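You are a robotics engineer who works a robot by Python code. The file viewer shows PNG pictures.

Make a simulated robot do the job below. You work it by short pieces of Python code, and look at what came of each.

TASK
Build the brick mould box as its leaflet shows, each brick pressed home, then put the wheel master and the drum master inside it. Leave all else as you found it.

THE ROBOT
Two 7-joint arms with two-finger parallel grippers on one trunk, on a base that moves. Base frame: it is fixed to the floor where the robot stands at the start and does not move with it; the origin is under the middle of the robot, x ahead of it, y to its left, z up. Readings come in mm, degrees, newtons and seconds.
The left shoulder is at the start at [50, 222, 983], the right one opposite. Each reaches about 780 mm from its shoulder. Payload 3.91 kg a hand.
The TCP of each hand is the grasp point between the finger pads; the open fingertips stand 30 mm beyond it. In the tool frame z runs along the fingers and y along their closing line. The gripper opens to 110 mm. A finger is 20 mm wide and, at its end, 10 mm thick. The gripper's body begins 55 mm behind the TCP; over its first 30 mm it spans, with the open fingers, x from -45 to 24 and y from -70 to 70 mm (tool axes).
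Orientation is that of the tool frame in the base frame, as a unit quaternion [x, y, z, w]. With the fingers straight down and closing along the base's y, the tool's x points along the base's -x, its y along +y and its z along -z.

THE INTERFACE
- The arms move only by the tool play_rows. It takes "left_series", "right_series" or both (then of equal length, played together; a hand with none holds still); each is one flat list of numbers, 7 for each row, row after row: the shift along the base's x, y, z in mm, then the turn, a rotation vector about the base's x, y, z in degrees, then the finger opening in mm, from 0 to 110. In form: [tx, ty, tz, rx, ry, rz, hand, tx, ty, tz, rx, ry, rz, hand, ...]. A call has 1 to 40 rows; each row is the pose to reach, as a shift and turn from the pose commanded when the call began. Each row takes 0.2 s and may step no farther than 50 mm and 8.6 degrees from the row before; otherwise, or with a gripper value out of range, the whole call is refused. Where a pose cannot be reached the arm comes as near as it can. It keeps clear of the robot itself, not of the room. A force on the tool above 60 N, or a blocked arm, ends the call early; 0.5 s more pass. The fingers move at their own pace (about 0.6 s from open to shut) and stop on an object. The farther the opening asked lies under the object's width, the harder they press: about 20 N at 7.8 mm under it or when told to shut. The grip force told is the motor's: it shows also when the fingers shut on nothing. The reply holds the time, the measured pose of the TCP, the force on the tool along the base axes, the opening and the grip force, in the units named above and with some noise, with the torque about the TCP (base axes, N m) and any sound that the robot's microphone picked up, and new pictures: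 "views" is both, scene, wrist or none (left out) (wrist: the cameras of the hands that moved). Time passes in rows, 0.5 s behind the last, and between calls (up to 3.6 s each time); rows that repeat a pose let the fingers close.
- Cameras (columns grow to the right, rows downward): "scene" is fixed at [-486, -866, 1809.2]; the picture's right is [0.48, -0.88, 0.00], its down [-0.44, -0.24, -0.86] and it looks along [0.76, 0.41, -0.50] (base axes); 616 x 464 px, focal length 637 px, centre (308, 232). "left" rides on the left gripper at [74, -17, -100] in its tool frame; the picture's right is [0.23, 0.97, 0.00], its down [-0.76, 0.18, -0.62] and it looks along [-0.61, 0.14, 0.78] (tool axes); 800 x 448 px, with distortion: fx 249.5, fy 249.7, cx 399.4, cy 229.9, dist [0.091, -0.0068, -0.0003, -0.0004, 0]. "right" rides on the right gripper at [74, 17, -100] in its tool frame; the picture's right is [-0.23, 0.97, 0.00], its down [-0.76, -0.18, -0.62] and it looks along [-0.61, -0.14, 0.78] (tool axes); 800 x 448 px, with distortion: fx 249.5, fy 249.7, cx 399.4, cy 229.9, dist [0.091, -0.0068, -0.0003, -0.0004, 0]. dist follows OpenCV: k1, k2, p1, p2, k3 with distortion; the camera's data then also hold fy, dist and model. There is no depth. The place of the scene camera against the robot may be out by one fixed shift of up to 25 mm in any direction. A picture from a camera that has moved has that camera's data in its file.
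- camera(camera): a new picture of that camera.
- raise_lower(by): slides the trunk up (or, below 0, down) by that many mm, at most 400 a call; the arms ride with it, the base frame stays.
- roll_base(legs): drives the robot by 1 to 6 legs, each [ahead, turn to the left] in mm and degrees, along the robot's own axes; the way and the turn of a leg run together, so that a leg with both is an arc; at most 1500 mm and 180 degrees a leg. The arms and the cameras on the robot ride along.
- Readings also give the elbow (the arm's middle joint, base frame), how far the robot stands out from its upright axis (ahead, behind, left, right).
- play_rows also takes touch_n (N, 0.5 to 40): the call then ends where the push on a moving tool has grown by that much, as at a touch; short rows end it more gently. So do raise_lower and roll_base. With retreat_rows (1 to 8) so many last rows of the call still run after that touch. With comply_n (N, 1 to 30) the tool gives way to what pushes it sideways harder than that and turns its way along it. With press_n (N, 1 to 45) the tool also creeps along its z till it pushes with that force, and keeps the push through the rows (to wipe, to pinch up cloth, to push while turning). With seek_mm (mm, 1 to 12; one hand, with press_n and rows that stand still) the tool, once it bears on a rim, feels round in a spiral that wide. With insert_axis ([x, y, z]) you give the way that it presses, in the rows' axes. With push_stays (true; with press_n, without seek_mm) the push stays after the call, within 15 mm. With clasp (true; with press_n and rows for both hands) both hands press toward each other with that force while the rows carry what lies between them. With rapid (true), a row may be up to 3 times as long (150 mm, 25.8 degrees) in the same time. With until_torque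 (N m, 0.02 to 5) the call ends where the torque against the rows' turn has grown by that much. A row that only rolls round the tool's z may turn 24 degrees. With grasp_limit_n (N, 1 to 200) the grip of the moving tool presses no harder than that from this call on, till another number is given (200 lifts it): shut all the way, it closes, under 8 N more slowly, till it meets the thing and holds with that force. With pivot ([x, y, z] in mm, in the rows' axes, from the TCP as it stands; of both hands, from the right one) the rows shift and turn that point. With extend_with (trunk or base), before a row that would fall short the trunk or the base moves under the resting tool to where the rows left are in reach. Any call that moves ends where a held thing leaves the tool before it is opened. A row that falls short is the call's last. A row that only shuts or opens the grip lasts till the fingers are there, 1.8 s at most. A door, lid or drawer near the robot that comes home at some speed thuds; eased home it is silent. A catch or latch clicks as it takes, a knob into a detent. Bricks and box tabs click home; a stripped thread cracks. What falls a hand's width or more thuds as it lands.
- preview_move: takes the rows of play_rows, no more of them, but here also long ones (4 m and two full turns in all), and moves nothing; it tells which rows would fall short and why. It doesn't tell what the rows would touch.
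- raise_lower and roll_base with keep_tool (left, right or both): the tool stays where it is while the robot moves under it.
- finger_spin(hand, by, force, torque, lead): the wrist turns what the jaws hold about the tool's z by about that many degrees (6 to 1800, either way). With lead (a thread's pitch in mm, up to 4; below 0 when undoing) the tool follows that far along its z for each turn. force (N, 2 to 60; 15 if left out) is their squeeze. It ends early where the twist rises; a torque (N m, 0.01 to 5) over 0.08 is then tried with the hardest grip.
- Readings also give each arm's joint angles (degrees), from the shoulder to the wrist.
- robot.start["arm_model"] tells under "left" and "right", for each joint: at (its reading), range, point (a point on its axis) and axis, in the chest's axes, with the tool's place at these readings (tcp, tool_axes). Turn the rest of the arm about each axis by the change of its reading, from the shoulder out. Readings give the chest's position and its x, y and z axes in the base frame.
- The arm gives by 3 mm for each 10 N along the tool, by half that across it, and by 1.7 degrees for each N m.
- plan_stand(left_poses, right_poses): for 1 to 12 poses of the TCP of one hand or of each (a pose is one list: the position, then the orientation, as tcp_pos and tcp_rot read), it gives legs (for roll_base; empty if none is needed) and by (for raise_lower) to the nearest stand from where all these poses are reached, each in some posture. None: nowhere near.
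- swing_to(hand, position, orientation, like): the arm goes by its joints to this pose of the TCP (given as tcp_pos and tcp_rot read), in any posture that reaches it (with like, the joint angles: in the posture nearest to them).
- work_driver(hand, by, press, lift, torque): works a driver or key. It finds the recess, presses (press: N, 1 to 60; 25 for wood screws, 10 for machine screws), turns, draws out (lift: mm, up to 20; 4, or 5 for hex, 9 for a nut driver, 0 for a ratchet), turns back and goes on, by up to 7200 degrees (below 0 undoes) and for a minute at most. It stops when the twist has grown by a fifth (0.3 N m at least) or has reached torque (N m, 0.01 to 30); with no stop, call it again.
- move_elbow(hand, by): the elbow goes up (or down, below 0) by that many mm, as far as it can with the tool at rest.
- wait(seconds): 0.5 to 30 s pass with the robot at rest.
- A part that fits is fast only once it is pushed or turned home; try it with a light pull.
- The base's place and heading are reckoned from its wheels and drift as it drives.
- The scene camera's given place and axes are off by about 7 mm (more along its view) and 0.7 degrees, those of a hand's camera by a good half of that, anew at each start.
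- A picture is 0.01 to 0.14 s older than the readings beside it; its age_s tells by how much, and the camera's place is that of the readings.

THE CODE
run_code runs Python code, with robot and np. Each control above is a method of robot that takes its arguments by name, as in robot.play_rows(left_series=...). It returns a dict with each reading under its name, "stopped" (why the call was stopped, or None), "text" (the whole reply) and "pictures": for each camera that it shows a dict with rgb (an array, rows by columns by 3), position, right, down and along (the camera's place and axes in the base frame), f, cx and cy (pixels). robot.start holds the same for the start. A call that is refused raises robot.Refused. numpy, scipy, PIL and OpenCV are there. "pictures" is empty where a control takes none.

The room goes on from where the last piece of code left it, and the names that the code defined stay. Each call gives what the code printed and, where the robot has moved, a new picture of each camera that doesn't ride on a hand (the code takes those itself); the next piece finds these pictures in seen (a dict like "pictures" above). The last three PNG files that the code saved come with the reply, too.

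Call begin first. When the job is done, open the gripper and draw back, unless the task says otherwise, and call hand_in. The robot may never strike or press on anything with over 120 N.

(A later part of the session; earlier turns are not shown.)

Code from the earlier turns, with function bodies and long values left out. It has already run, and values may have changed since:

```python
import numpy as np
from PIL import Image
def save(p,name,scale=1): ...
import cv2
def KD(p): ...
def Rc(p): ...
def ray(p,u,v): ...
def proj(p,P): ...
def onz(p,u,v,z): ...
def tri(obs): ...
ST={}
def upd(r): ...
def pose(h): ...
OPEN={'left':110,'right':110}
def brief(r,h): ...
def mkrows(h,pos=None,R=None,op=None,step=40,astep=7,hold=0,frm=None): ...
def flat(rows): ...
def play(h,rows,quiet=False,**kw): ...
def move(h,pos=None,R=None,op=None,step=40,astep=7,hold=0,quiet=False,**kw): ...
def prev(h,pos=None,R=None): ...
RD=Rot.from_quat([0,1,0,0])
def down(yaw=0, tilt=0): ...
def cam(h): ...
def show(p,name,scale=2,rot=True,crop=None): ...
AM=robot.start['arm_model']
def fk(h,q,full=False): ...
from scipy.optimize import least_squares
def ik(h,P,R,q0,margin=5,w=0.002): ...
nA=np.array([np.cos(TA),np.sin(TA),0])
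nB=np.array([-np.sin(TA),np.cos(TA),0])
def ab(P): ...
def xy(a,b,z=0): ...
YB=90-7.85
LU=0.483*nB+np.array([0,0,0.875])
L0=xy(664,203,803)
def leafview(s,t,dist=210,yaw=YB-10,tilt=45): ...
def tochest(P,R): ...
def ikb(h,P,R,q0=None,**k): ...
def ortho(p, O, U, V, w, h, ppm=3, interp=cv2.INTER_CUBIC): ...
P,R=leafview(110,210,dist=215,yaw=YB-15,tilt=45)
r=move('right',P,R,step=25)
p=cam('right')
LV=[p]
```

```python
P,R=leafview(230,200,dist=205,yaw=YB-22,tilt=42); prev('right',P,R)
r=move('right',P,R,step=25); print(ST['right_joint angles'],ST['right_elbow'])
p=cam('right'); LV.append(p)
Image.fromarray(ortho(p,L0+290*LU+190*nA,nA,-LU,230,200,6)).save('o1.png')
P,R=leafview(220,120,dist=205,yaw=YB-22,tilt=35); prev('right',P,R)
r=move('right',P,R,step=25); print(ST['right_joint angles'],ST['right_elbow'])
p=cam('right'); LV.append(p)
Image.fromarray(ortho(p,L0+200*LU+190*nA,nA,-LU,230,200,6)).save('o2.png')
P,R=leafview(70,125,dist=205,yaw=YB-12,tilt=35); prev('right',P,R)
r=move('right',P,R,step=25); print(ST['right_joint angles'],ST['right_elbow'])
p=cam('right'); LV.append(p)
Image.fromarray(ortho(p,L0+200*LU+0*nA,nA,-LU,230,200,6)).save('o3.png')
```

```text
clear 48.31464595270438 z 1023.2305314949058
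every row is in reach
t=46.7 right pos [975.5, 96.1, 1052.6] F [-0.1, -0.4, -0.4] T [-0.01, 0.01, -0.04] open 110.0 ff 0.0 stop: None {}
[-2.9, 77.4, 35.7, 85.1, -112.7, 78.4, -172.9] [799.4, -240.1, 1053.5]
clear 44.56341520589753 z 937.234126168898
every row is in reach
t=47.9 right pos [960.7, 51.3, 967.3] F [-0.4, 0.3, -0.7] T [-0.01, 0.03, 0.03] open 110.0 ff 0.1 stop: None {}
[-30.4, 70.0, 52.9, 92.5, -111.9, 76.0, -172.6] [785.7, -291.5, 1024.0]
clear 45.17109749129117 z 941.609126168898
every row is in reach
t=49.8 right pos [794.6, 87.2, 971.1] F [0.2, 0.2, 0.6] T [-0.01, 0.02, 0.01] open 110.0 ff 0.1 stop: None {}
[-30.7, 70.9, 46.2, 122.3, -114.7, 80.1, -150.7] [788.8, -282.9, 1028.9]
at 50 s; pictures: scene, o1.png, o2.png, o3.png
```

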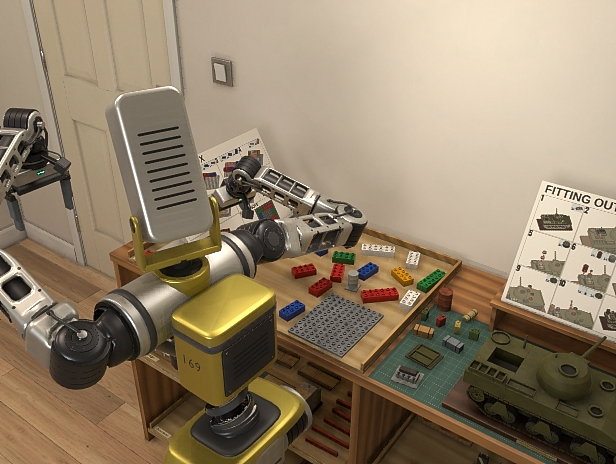

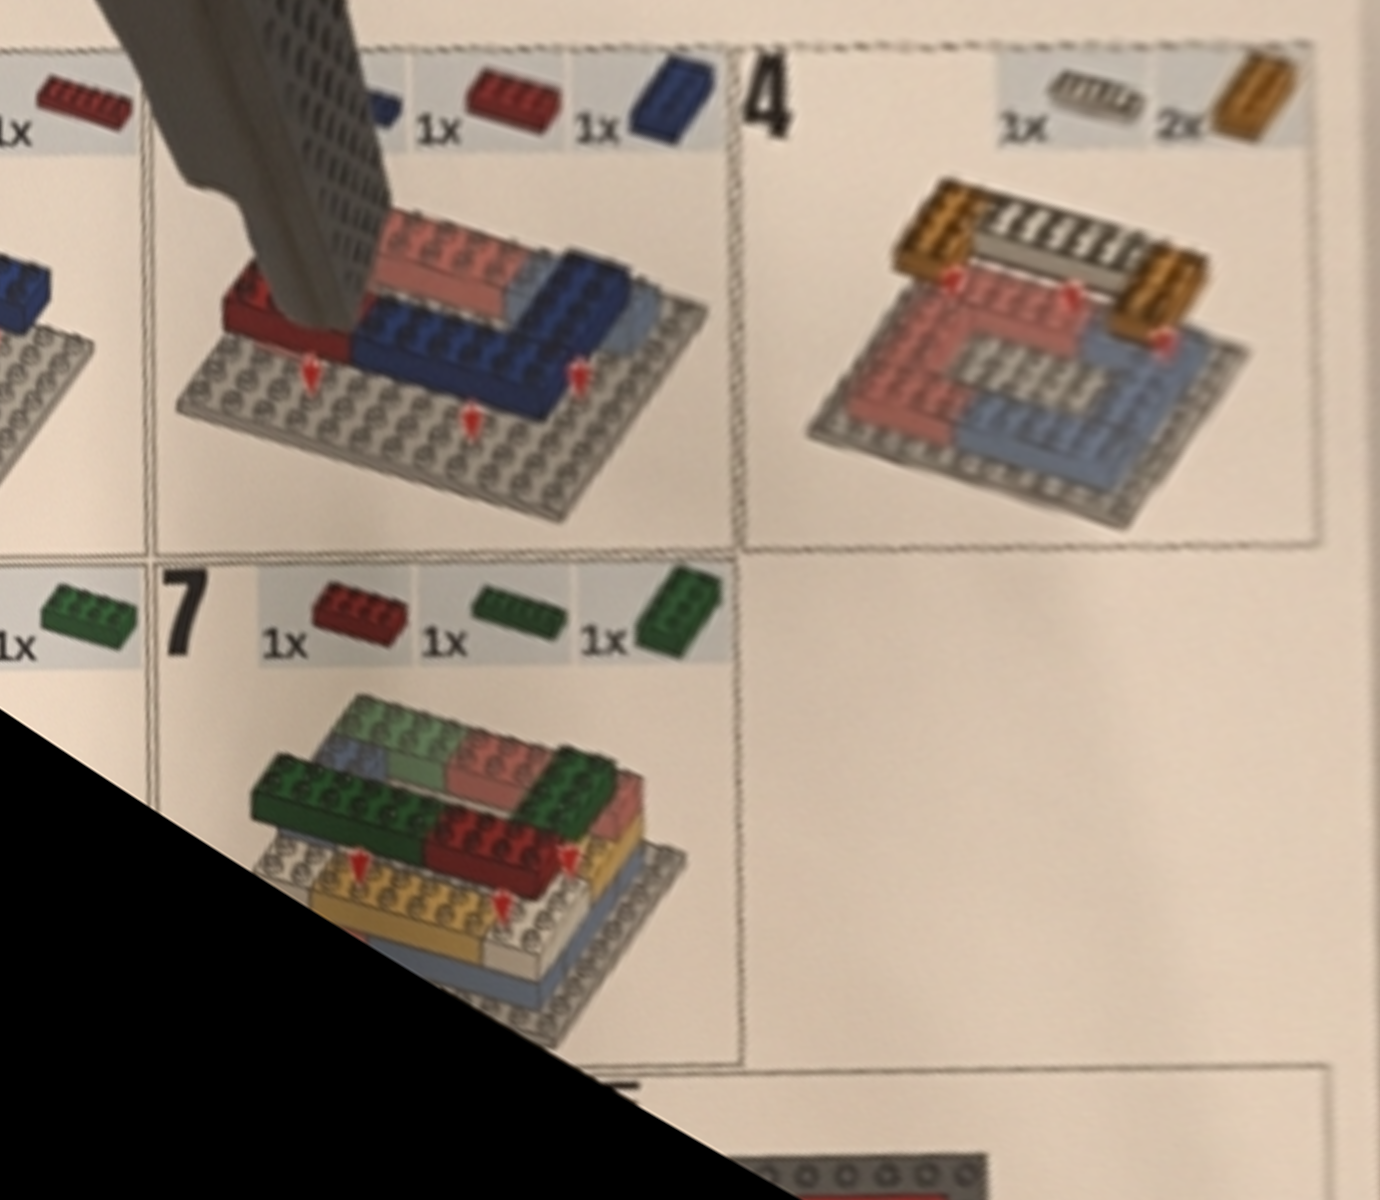

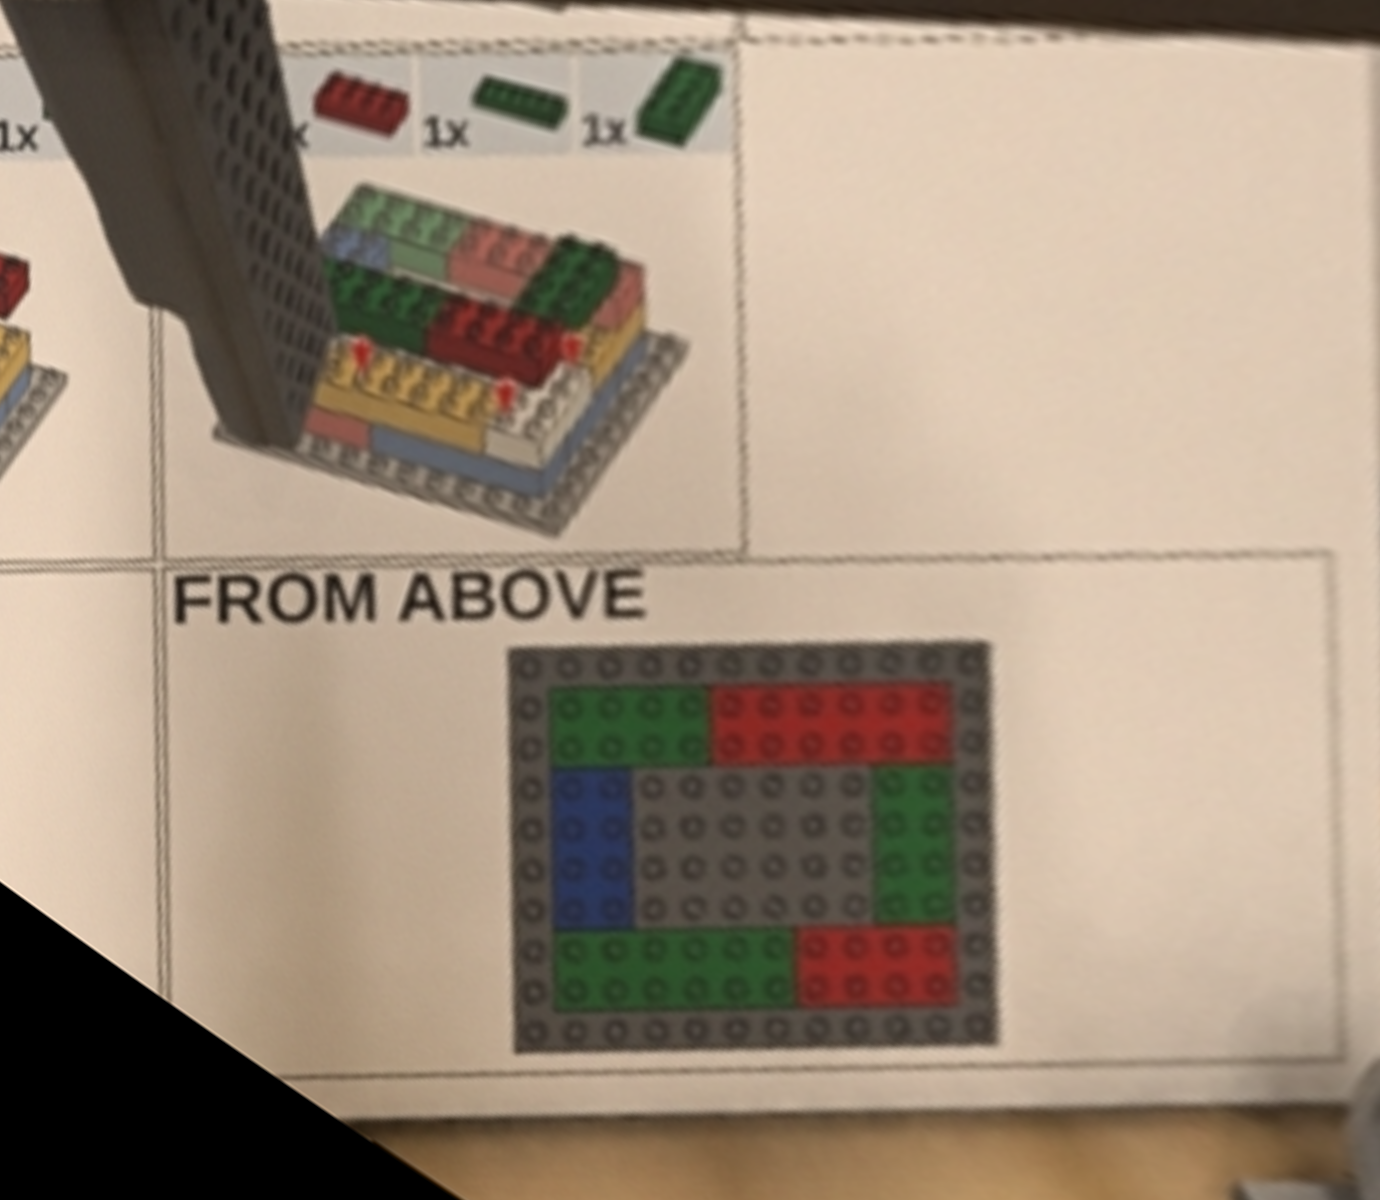

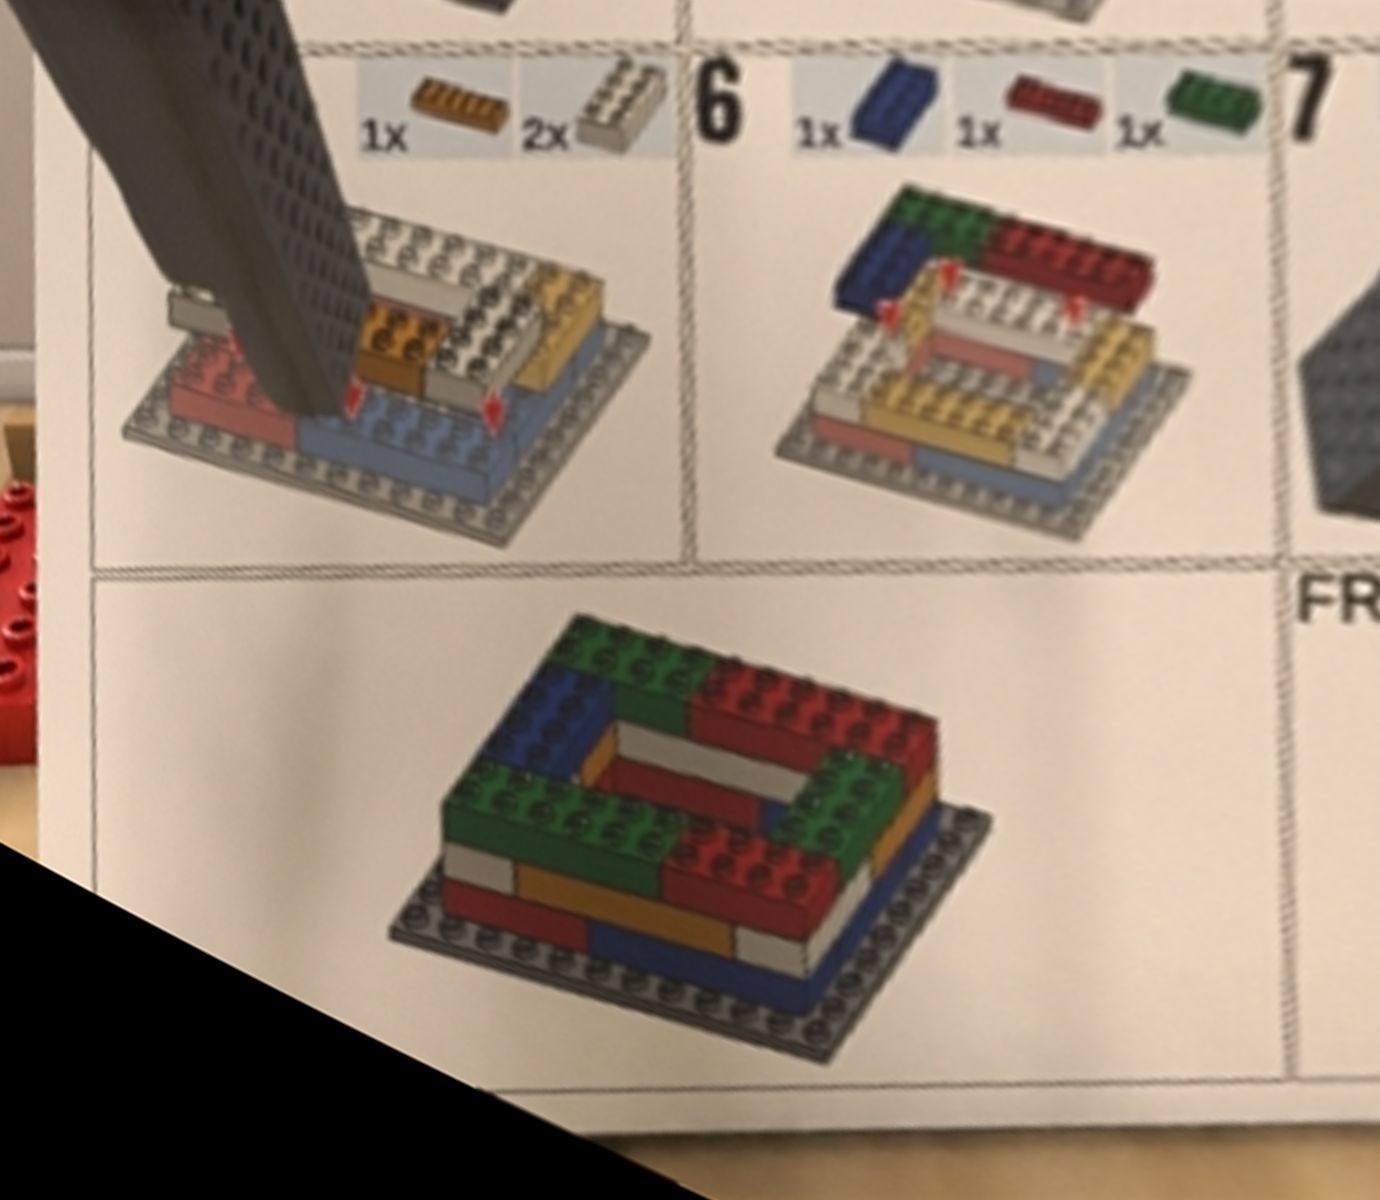

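```python
r=move('right',xy(800,60,1080),down(YB-60,10),step=25); print(ST['right_joint angles'],ST['right_elbow'])
rg=np.array(AM['right']['range'],float)
def best_margin(Pc,Rm,seeds=([-15,132,40,99,-46,97,0],[-50,95,85,92,-87,100,0],[0,100,0,110,-50,90,0],[30,120,-30,110,30,90,0],[60,100,-80,110,70,100,0])):
    best=(-99,None)
    for s in seeds:
        def f(q):
            p,r=fk('right',np.r_[q,0]); m=np.minimum(q-rg[:6,0],rg[:6,1]-q)
            return np.r_[p-Pc,200*(r[:,2]-Rm[:,2]),0.05*np.maximum(0,30-m)]
        so=least_squares(f,np.array(s[:6],float),max_nfev=40); q=so.x
        if np.linalg.norm(so.fun[:6])<1.5:
            m=np.minimum(q-rg[:6,0],rg[:6,1]-q).min()
            if m>best[0]: best=(m,q)
    return best
Rm=RD.as_matrix()
for bs in (-620,-540,-460,-40,40):
    for zs in (1020,1120,1230):
        ms=[]
        for a in (634,762):
            for b in (-283,-187):
                Pc=np.array([50+b-bs,-(a-312),835-zs]); m,q=best_margin(Pc,Rm); ms.append(round(m))
        print(bs,zs,ms,q)
```

```text
t=51.9 right pos [798.4, -27.0, 1065.8] F [0.0, 0.0, -0.2] T [-0.02, -0.02, 0.03] open 110.0 ff 0.1 stop: None {}
[-65.7, 78.0, 99.9, 118.9, -90.5, 115.5, -112.6] [794.5, -293.4, 1096.4]
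-620 1020 [26, 30, 32, 30] [ 108.54   62.58 -117.     74.87  -79.06   82.28]
-620 1120 [30, 30, 30, 1] [-65.1  133.17  20.67  71.59 -50.15  52.31]
-620 1230 [34, 30, 30, 50] [ 63.86  54.17 -88.49  58.5  -92.88  65.24]
-540 1020 [12, 24, 28, 30] [-30.11 117.    10.87  96.39 -67.56  67.12]
-540 1120 [16, 30, 31, 17] [-48.86 121.43  10.2   93.4  -66.06  48.62]
-540 1230 [19, 30, 30, 42] [  30.26   65.05  -48.23   82.24 -110.03   72.83]
-460 1020 [-3, 16, 15, 30] [ 40.53  97.76 -43.89 113.24 -85.79  84.85]
-460 1120 [1, 19, 19, 34] [-14.3  102.49 -14.28 110.15 -87.73  58.94]
-460 1230 [15, 30, 30, 45] [   2.47   76.59  -30.88   99.08 -109.4    65.21]
-40 1020 [-11, -9, -3, -1] [-65.61  -3.77 105.48 132.8  -99.93 116.05]
-40 1120 [-14, -44, -6, 4] [  30.69  143.23 -133.17  129.22  -15.17    4.46]
-40 1230 [-99, -61, -18, -4] [  61.23  134.18 -151.27  117.05 -136.7     9.99]
40 1020 [-95, 6, -2, -2] [ -64.09   -8.82  112.07  121.37 -104.69  117.41]
40 1120 [-67, 10, -33, -41] [ 143.    187.84  -63.98  118.14 -136.46  121.31]
40 1230 [-99, -51, 13, -8] [ -73.55   -9.69   63.99  106.77 -115.5    68.73]
at 52 s; pictures: scene
```

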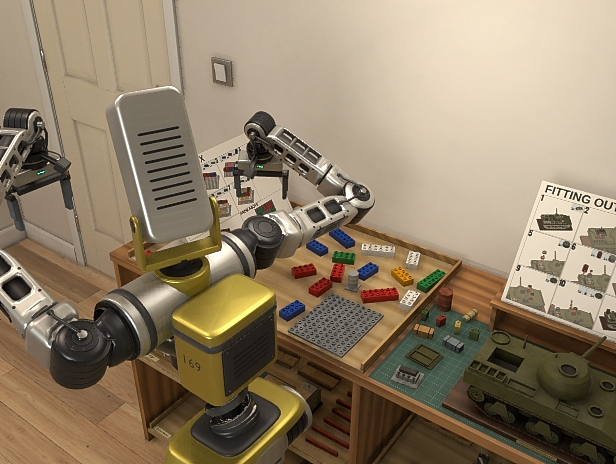

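```python
r=move('right',xy(700,180,1200),down(YB-90,0),step=30); print(ST['right_joint angles'],ST['right_elbow'])
r=upd(robot.roll_base(legs=[[-420,0]])); brief(r,'right'); print(ST['robot x, y, heading'],ab(np.array(ST['chest position'])),ST['right_joint angles'])
p=cam('right'); show(p,'r.png')
```

```text
t=52.3 right pos [798.2, -25.2, 1065.5] F [0.4, -0.9, 0.1] T [-0.03, 0.02, -0.04] open 110.0 ff 0.0 stop: None {}
[-65.5, 78.5, 99.8, 118.8, -90.5, 115.7, -111.7] [797.9, -289.9, 1094.0]
t=54.7 right pos [740.1, -457.7, 1065.9] F [-0.8, 0.5, 0.3] T [0.01, -0.01, -0.03] open 110.0 ff 0.2 stop: None {}
[220.0, -661.8, 81.7] [ 310.26 -625.69] [-65.5, 78.6, 99.7, 118.8, -90.6, 115.5, -111.7]
at 55 s; pictures: scene, r.png
```

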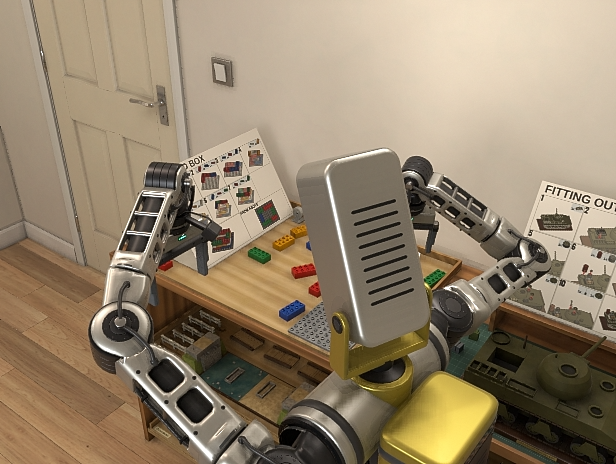

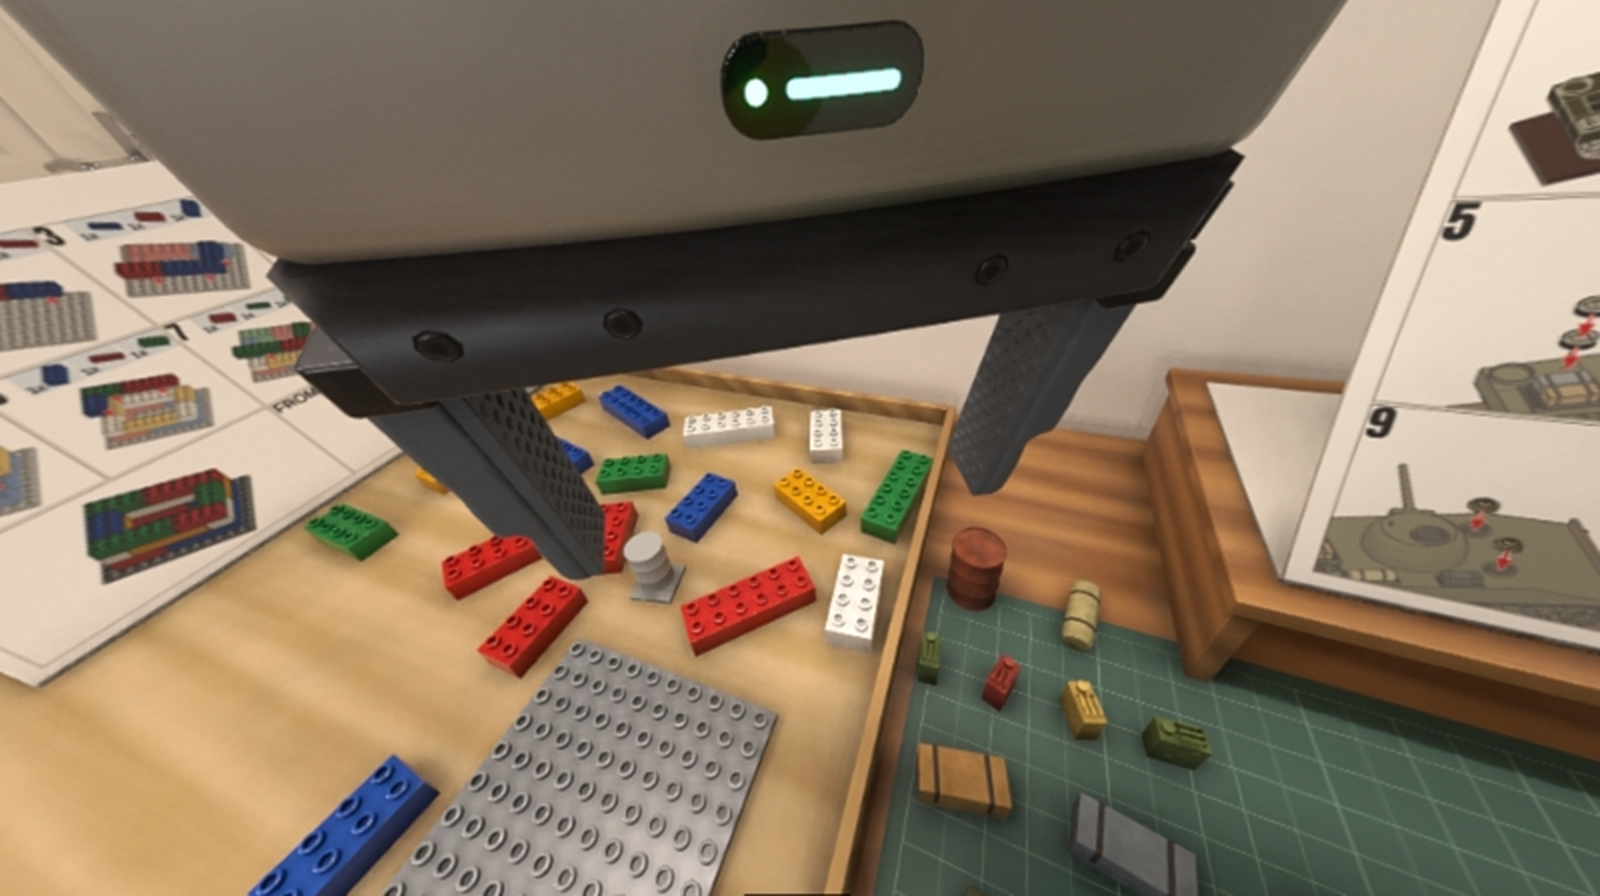

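```python
class Short(Exception): pass
def play(h,rows,quiet=False,strict=True,**kw):
    r=upd(robot.play_rows(**{h+'_series':flat(rows)},**kw)); OPEN[h]=rows[-1][6]
    if not quiet or r['stopped']: brief(r,h)
    extra=[l for l in r['text'].split('\n') if not l.startswith(('time','left_','right_','trunk travel','robot x','stands out','chest ','stops so far')) and 'joints allow' not in l]
    if extra: print('  >>',extra)
    if strict and ('out of reach' in r['text'] or (r['stopped'] and not any(k in kw for k in('touch_n','press_n')))): raise Short(r['text'])
    return r
r=upd(robot.move_elbow(hand='right',by=180)); print(r['text'])
```

```text
time: 55.2
left_tcp_pos: [277.8, -198.5, 1155.1]
left_tcp_rot: [-0.654, 0.756, 0.0, 0.0]
left_contact_force: [-0.2, 0.4, -0.6]
left_torque: [0.0, 0.03, -0.02]
left_opening: 110.1
left_finger_force: 0.0
left_joint angles: [113.0, 6.2, -77.9, 62.2, -75.3, 112.9, -118.5]
left_elbow: [37.3, -306.4, 1226.0]
right_tcp_pos: [739.7, -456.5, 1065.6]
right_tcp_rot: [-0.234, 0.965, 0.043, 0.109]
right_contact_force: [0.0, -0.3, 0.1]
right_torque: [0.01, 0.01, 0.0]
right_opening: 110.0
right_finger_force: 0.2
right_joint angles: [-65.5, 78.6, 99.7, 118.7, -90.6, 115.6, -111.7]
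right_elbow: [735.7, -721.5, 1091.9]
right hand out of reach, approached as far as the arm can: row 1
trunk travel left (down, up): [-351.0, 132.0]
robot x, y, heading: [221.8, -663.2, 81.6]
stands out: [512.0, 293.0, 304.0, 575.0]
chest position: [222.6, -659.9, 1108.2]
chest axes: [[0.1456, 0.9893, 0.0], [-0.9893, 0.1456, 0.0], [0.0, 0.0, 1.0]]
stops so far: 2
at 55 s; pictures: scene
```

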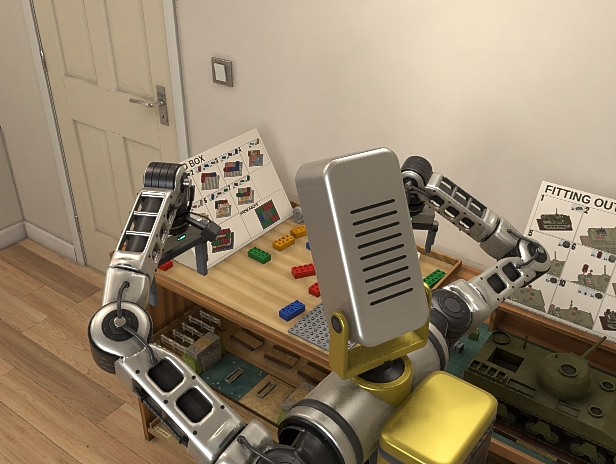

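```python
def J(h='right'): print('J',ST[h+'_joint angles'],'elbow',ab(np.array(ST[h+'_elbow'])),ST[h+'_elbow'][2],'chest',ab(np.array(ST['chest position'])),ST['chest position'][2])
rr=prev('right',xy(760,-250,1000))
if 'every row' in rr['text']:
    r=move('right',xy(760,-250,1000),step=25); J()
    r=upd(robot.move_elbow(hand='right',by=160)); J(); print(r['text'][-500:])
```

```text
every row is in reach
t=56.9 right pos [718.6, -352.7, 999.6] F [0.0, -0.2, 0.4] T [0.05, 0.0, -0.03] open 110.0 ff 0.0 stop: None {}
J [-67.2, 93.1, 80.2, 112.0, -96.9, 97.2, -102.1] elbow [ 829.52 -543.6 ] 1122.4 chest [ 310.74 -624.71] 1114.0
J [-3.6, 126.1, -8.0, 112.0, -72.2, 61.5, -105.6] elbow [ 775.66 -546.88] 1284.1 chest [ 310.3  -624.47] 1113.5
.11]
right_contact_force: [-0.1, 0.4, 0.8]
right_torque: [0.0, -0.02, -0.02]
right_opening: 110.0
right_finger_force: 0.1
right_joint angles: [-3.6, 126.1, -8.0, 112.0, -72.2, 61.5, -105.6]
right_elbow: [693.7, -647.7, 1284.1]
trunk travel left (down, up): [-356.0, 127.0]
robot x, y, heading: [221.8, -663.5, 81.6]
stands out: [511.0, 293.0, 305.0, 532.0]
chest position: [222.1, -661.0, 1113.5]
chest axes: [[0.1456, 0.9893, 0.0], [-0.9893, 0.1456, -0.0004], [-0.0004, 0.0001, 1.0]]
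stops so far: 2
at 59 s; pictures: scene
```

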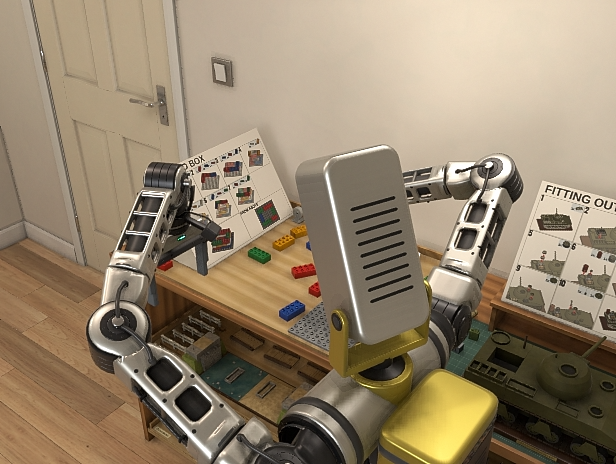

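```python
def dn(yawT,tilt=0): return down(yawT-7.85,tilt)
def snap(h='right',settle=0):
    if settle: upd(robot.wait(seconds=settle))
    p=dict(cam(h)); p['tcp']=np.array(ST[h+'_tcp_pos']); p['q']=np.array(ST[h+'_tcp_rot']); p['t']=ST['time']; return p
CAL=[]
for yw,z,off in [(0,930,(0,0)),(70,900,(0,0)),(0,880,(-10,0)),(-90,900,(0,10)),(-180,900,(0,0)),(-135,960,(10,20)),(-45,870,(0,0))]:
    move('right',xy(700+off[0],-235+off[1],z),dn(yw),hold=2); J()
    CAL.append(snap())
show(CAL[0],'a.png'); show(CAL[3],'b.png'); show(CAL[6],'c.png')
```

```text
t=61.1 right pos [660.9, -328.9, 929.2] F [-0.2, 0.1, 0.5] T [-0.02, 0.02, -0.02] open 110.0 ff 0.1 stop: None {}
J [-28.0, 129.8, 4.5, 107.1, -59.7, 55.8, -71.0] elbow [ 759.74 -471.65] 1273.3 chest [ 310.72 -624.61] 1113.5
t=63.8 right pos [661.1, -326.4, 900.4] F [-0.3, -0.9, -0.4] T [-0.01, 0.02, 0.0] open 110.0 ff 0.0 stop: None {}
J [-35.4, 120.9, 13.6, 106.7, -70.7, 59.8, -136.1] elbow [ 787.33 -474.82] 1230.3 chest [ 310.71 -624.52] 1113.5
t=67.2 right pos [653.0, -327.9, 879.7] F [-0.6, 0.4, 0.2] T [0.01, -0.02, -0.01] open 110.0 ff 0.0 stop: None {}
J [-37.3, 130.1, 6.1, 107.6, -64.0, 48.2, -67.0] elbow [ 758.01 -442.32] 1254.7 chest [ 310.71 -624.52] 1114.0
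t=70.3 right pos [663.2, -318.3, 900.7] F [0.3, 0.7, 0.2] T [0.01, -0.02, -0.04] open 110.0 ff 0.0 stop: None {}
J [-34.5, 134.0, 3.1, 104.8, -56.1, 48.5, 16.6] elbow [ 748.92 -445.18] 1273.3 chest [ 310.81 -624.5 ] 1114.2
t=73.4 right pos [659.6, -329.3, 898.5] F [0.2, 0.4, -0.9] T [-0.01, 0.01, -0.02] open 110.0 ff 0.0 stop: None {}
J [-32.6, 134.2, 0.6, 107.3, -56.2, 47.0, 107.0] elbow [ 748.13 -450.44] 1276.0 chest [ 310.72 -624.61] 1114.4
t=75.3 right pos [675.3, -310.3, 962.1] F [0.7, -1.1, 0.8] T [0.05, 0.01, 0.02] open 110.0 ff 0.0 stop: None {}
J [-28.2, 128.5, 9.8, 100.6, -58.1, 63.8, 60.1] elbow [ 765.2  -473.22] 1268.6 chest [ 310.71 -624.52] 1114.4
t=78.4 right pos [660.4, -328.1, 868.7] F [-0.1, -0.5, 0.1] T [-0.02, 0.01, -0.01] open 110.0 ff 0.0 stop: None {}
J [-43.1, 119.0, 17.4, 106.1, -75.2, 57.2, -18.5] elbow [ 791.02 -463.51] 1208.6 chest [ 310.71 -624.52] 1114.5
at 78 s; pictures: scene, a.png, b.png, c.png
```

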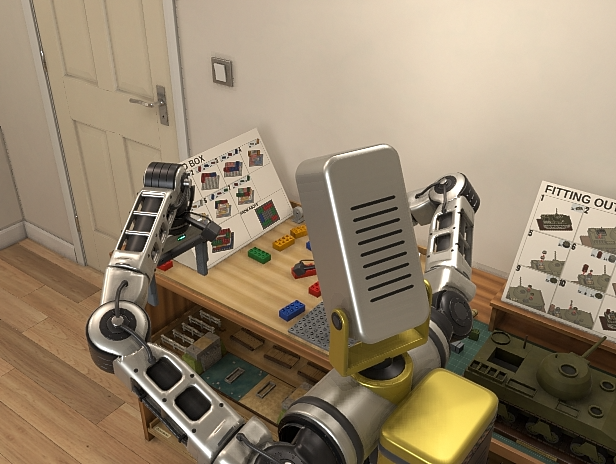

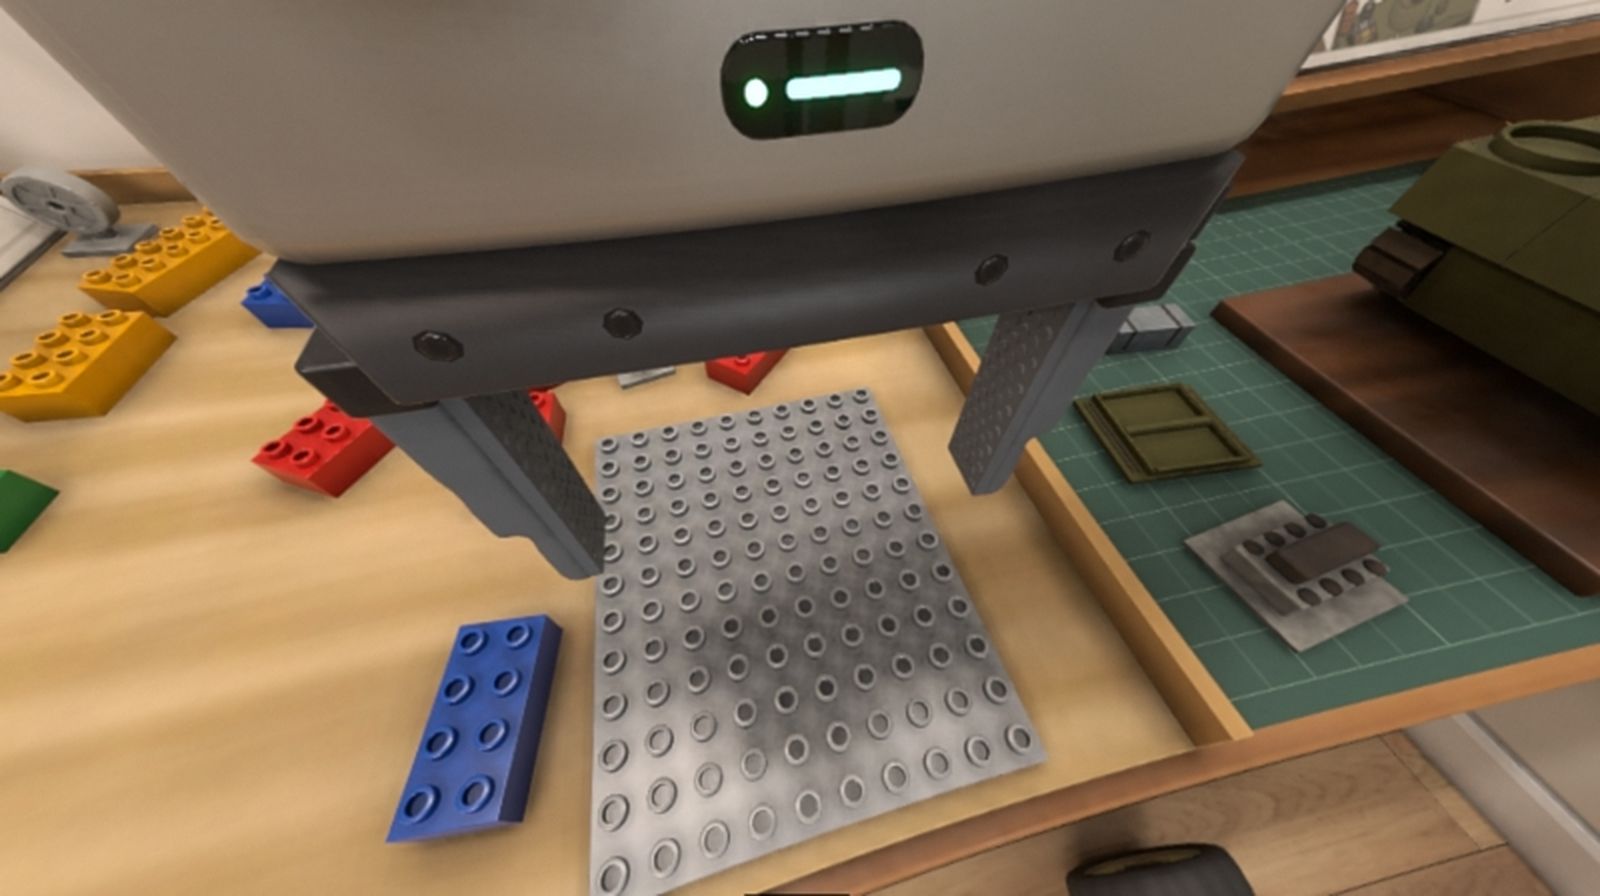

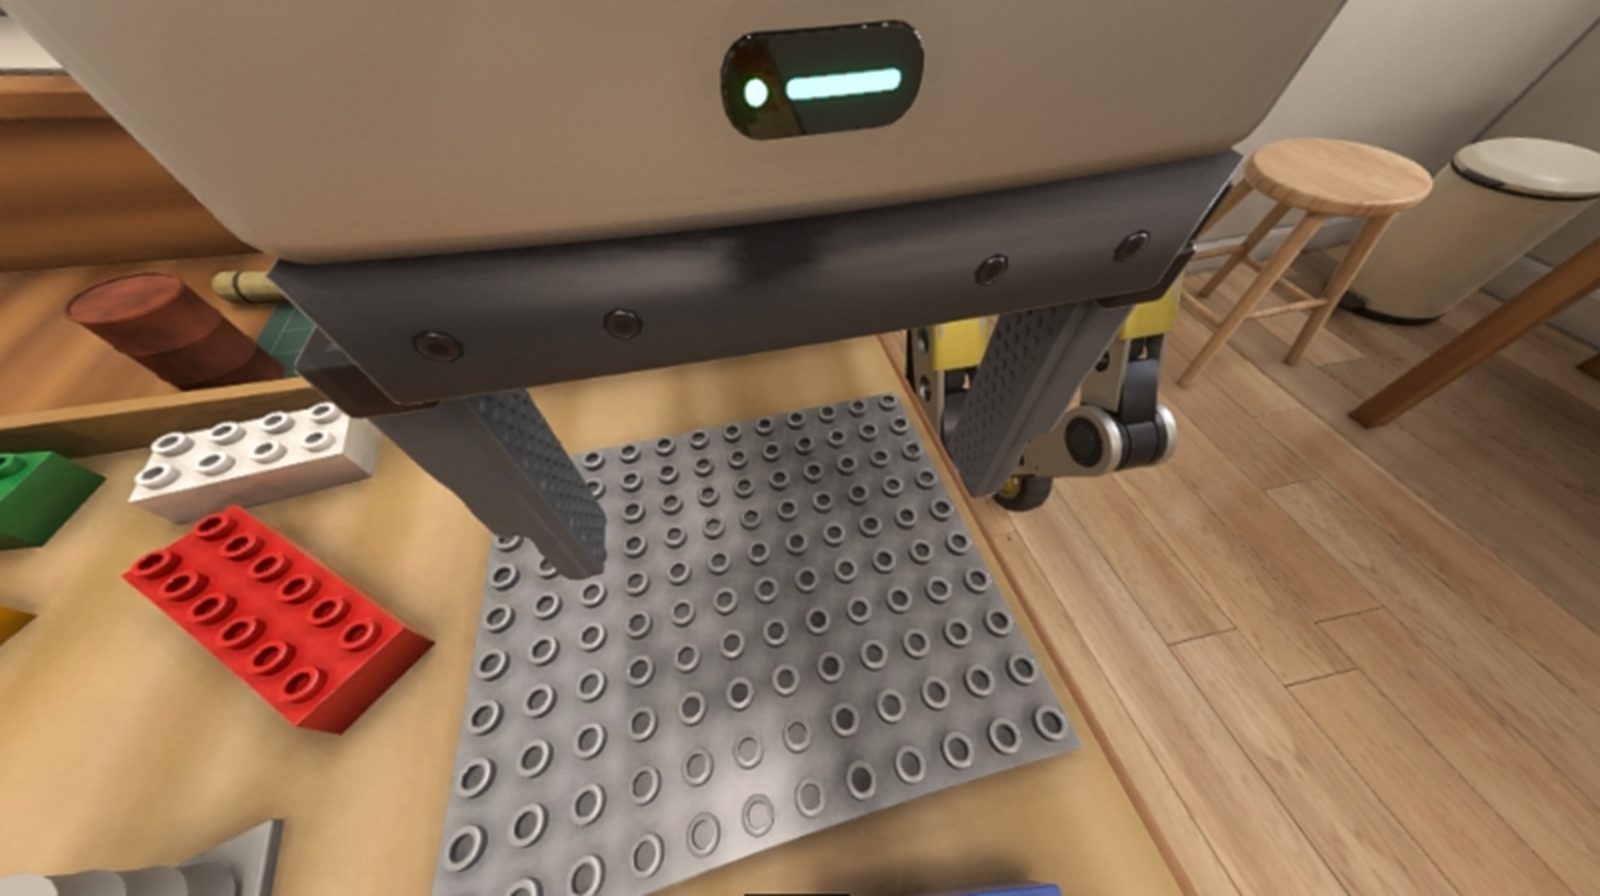

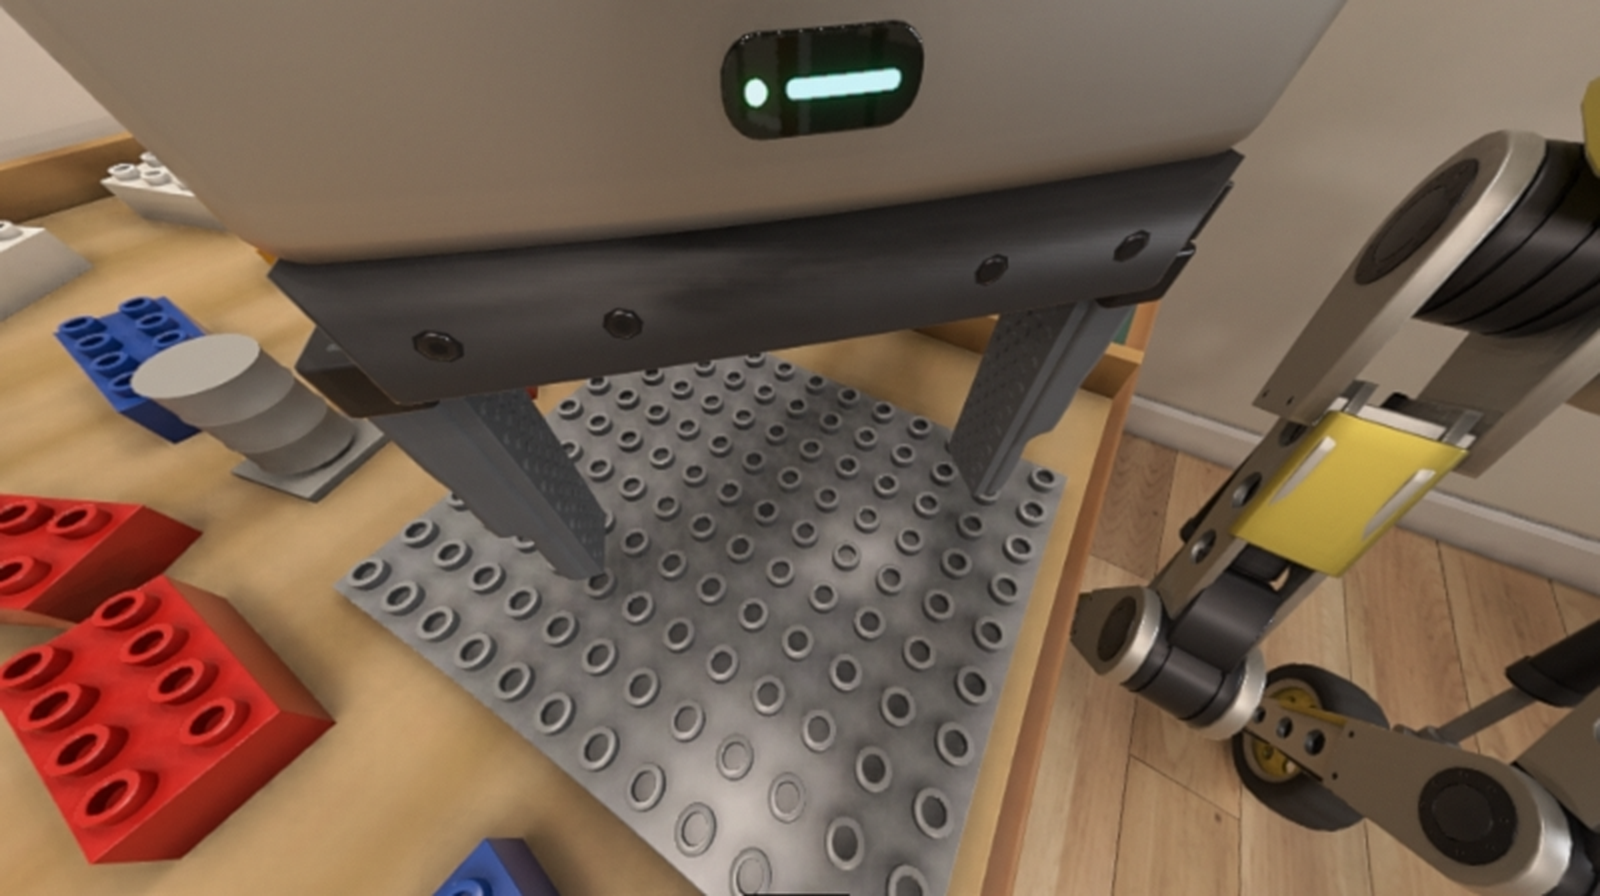

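```python
from PIL import ImageDraw
def topview(p,ac,bc,z,w=240,h=220,ppm=5,grid=20):
    im=Image.fromarray(ortho(p,xy(ac-w/2,bc+h/2,z),nA,-nB,w,h,ppm)); d=ImageDraw.Draw(im)
    if grid:
        for a in range(int(np.ceil((ac-w/2)/grid)*grid),int(ac+w/2),grid):
            x=(a-ac+w/2)*ppm; d.line([x,0,x,8],fill=(255,255,0)); d.text((x+2,8),str(a),fill=(255,255,0))
        for b in range(int(np.ceil((bc-h/2)/grid)*grid),int(bc+h/2),grid):
            y=(bc+h/2-b)*ppm; d.line([0,y,8,y],fill=(255,255,0)); d.text((10,y-5),str(b),fill=(255,255,0))
    return im
topview(CAL[0],705,-240,809).save('a.png'); topview(CAL[4],705,-240,809).save('b.png')
```

```text
at 78 s; pictures: a.png, b.png
```

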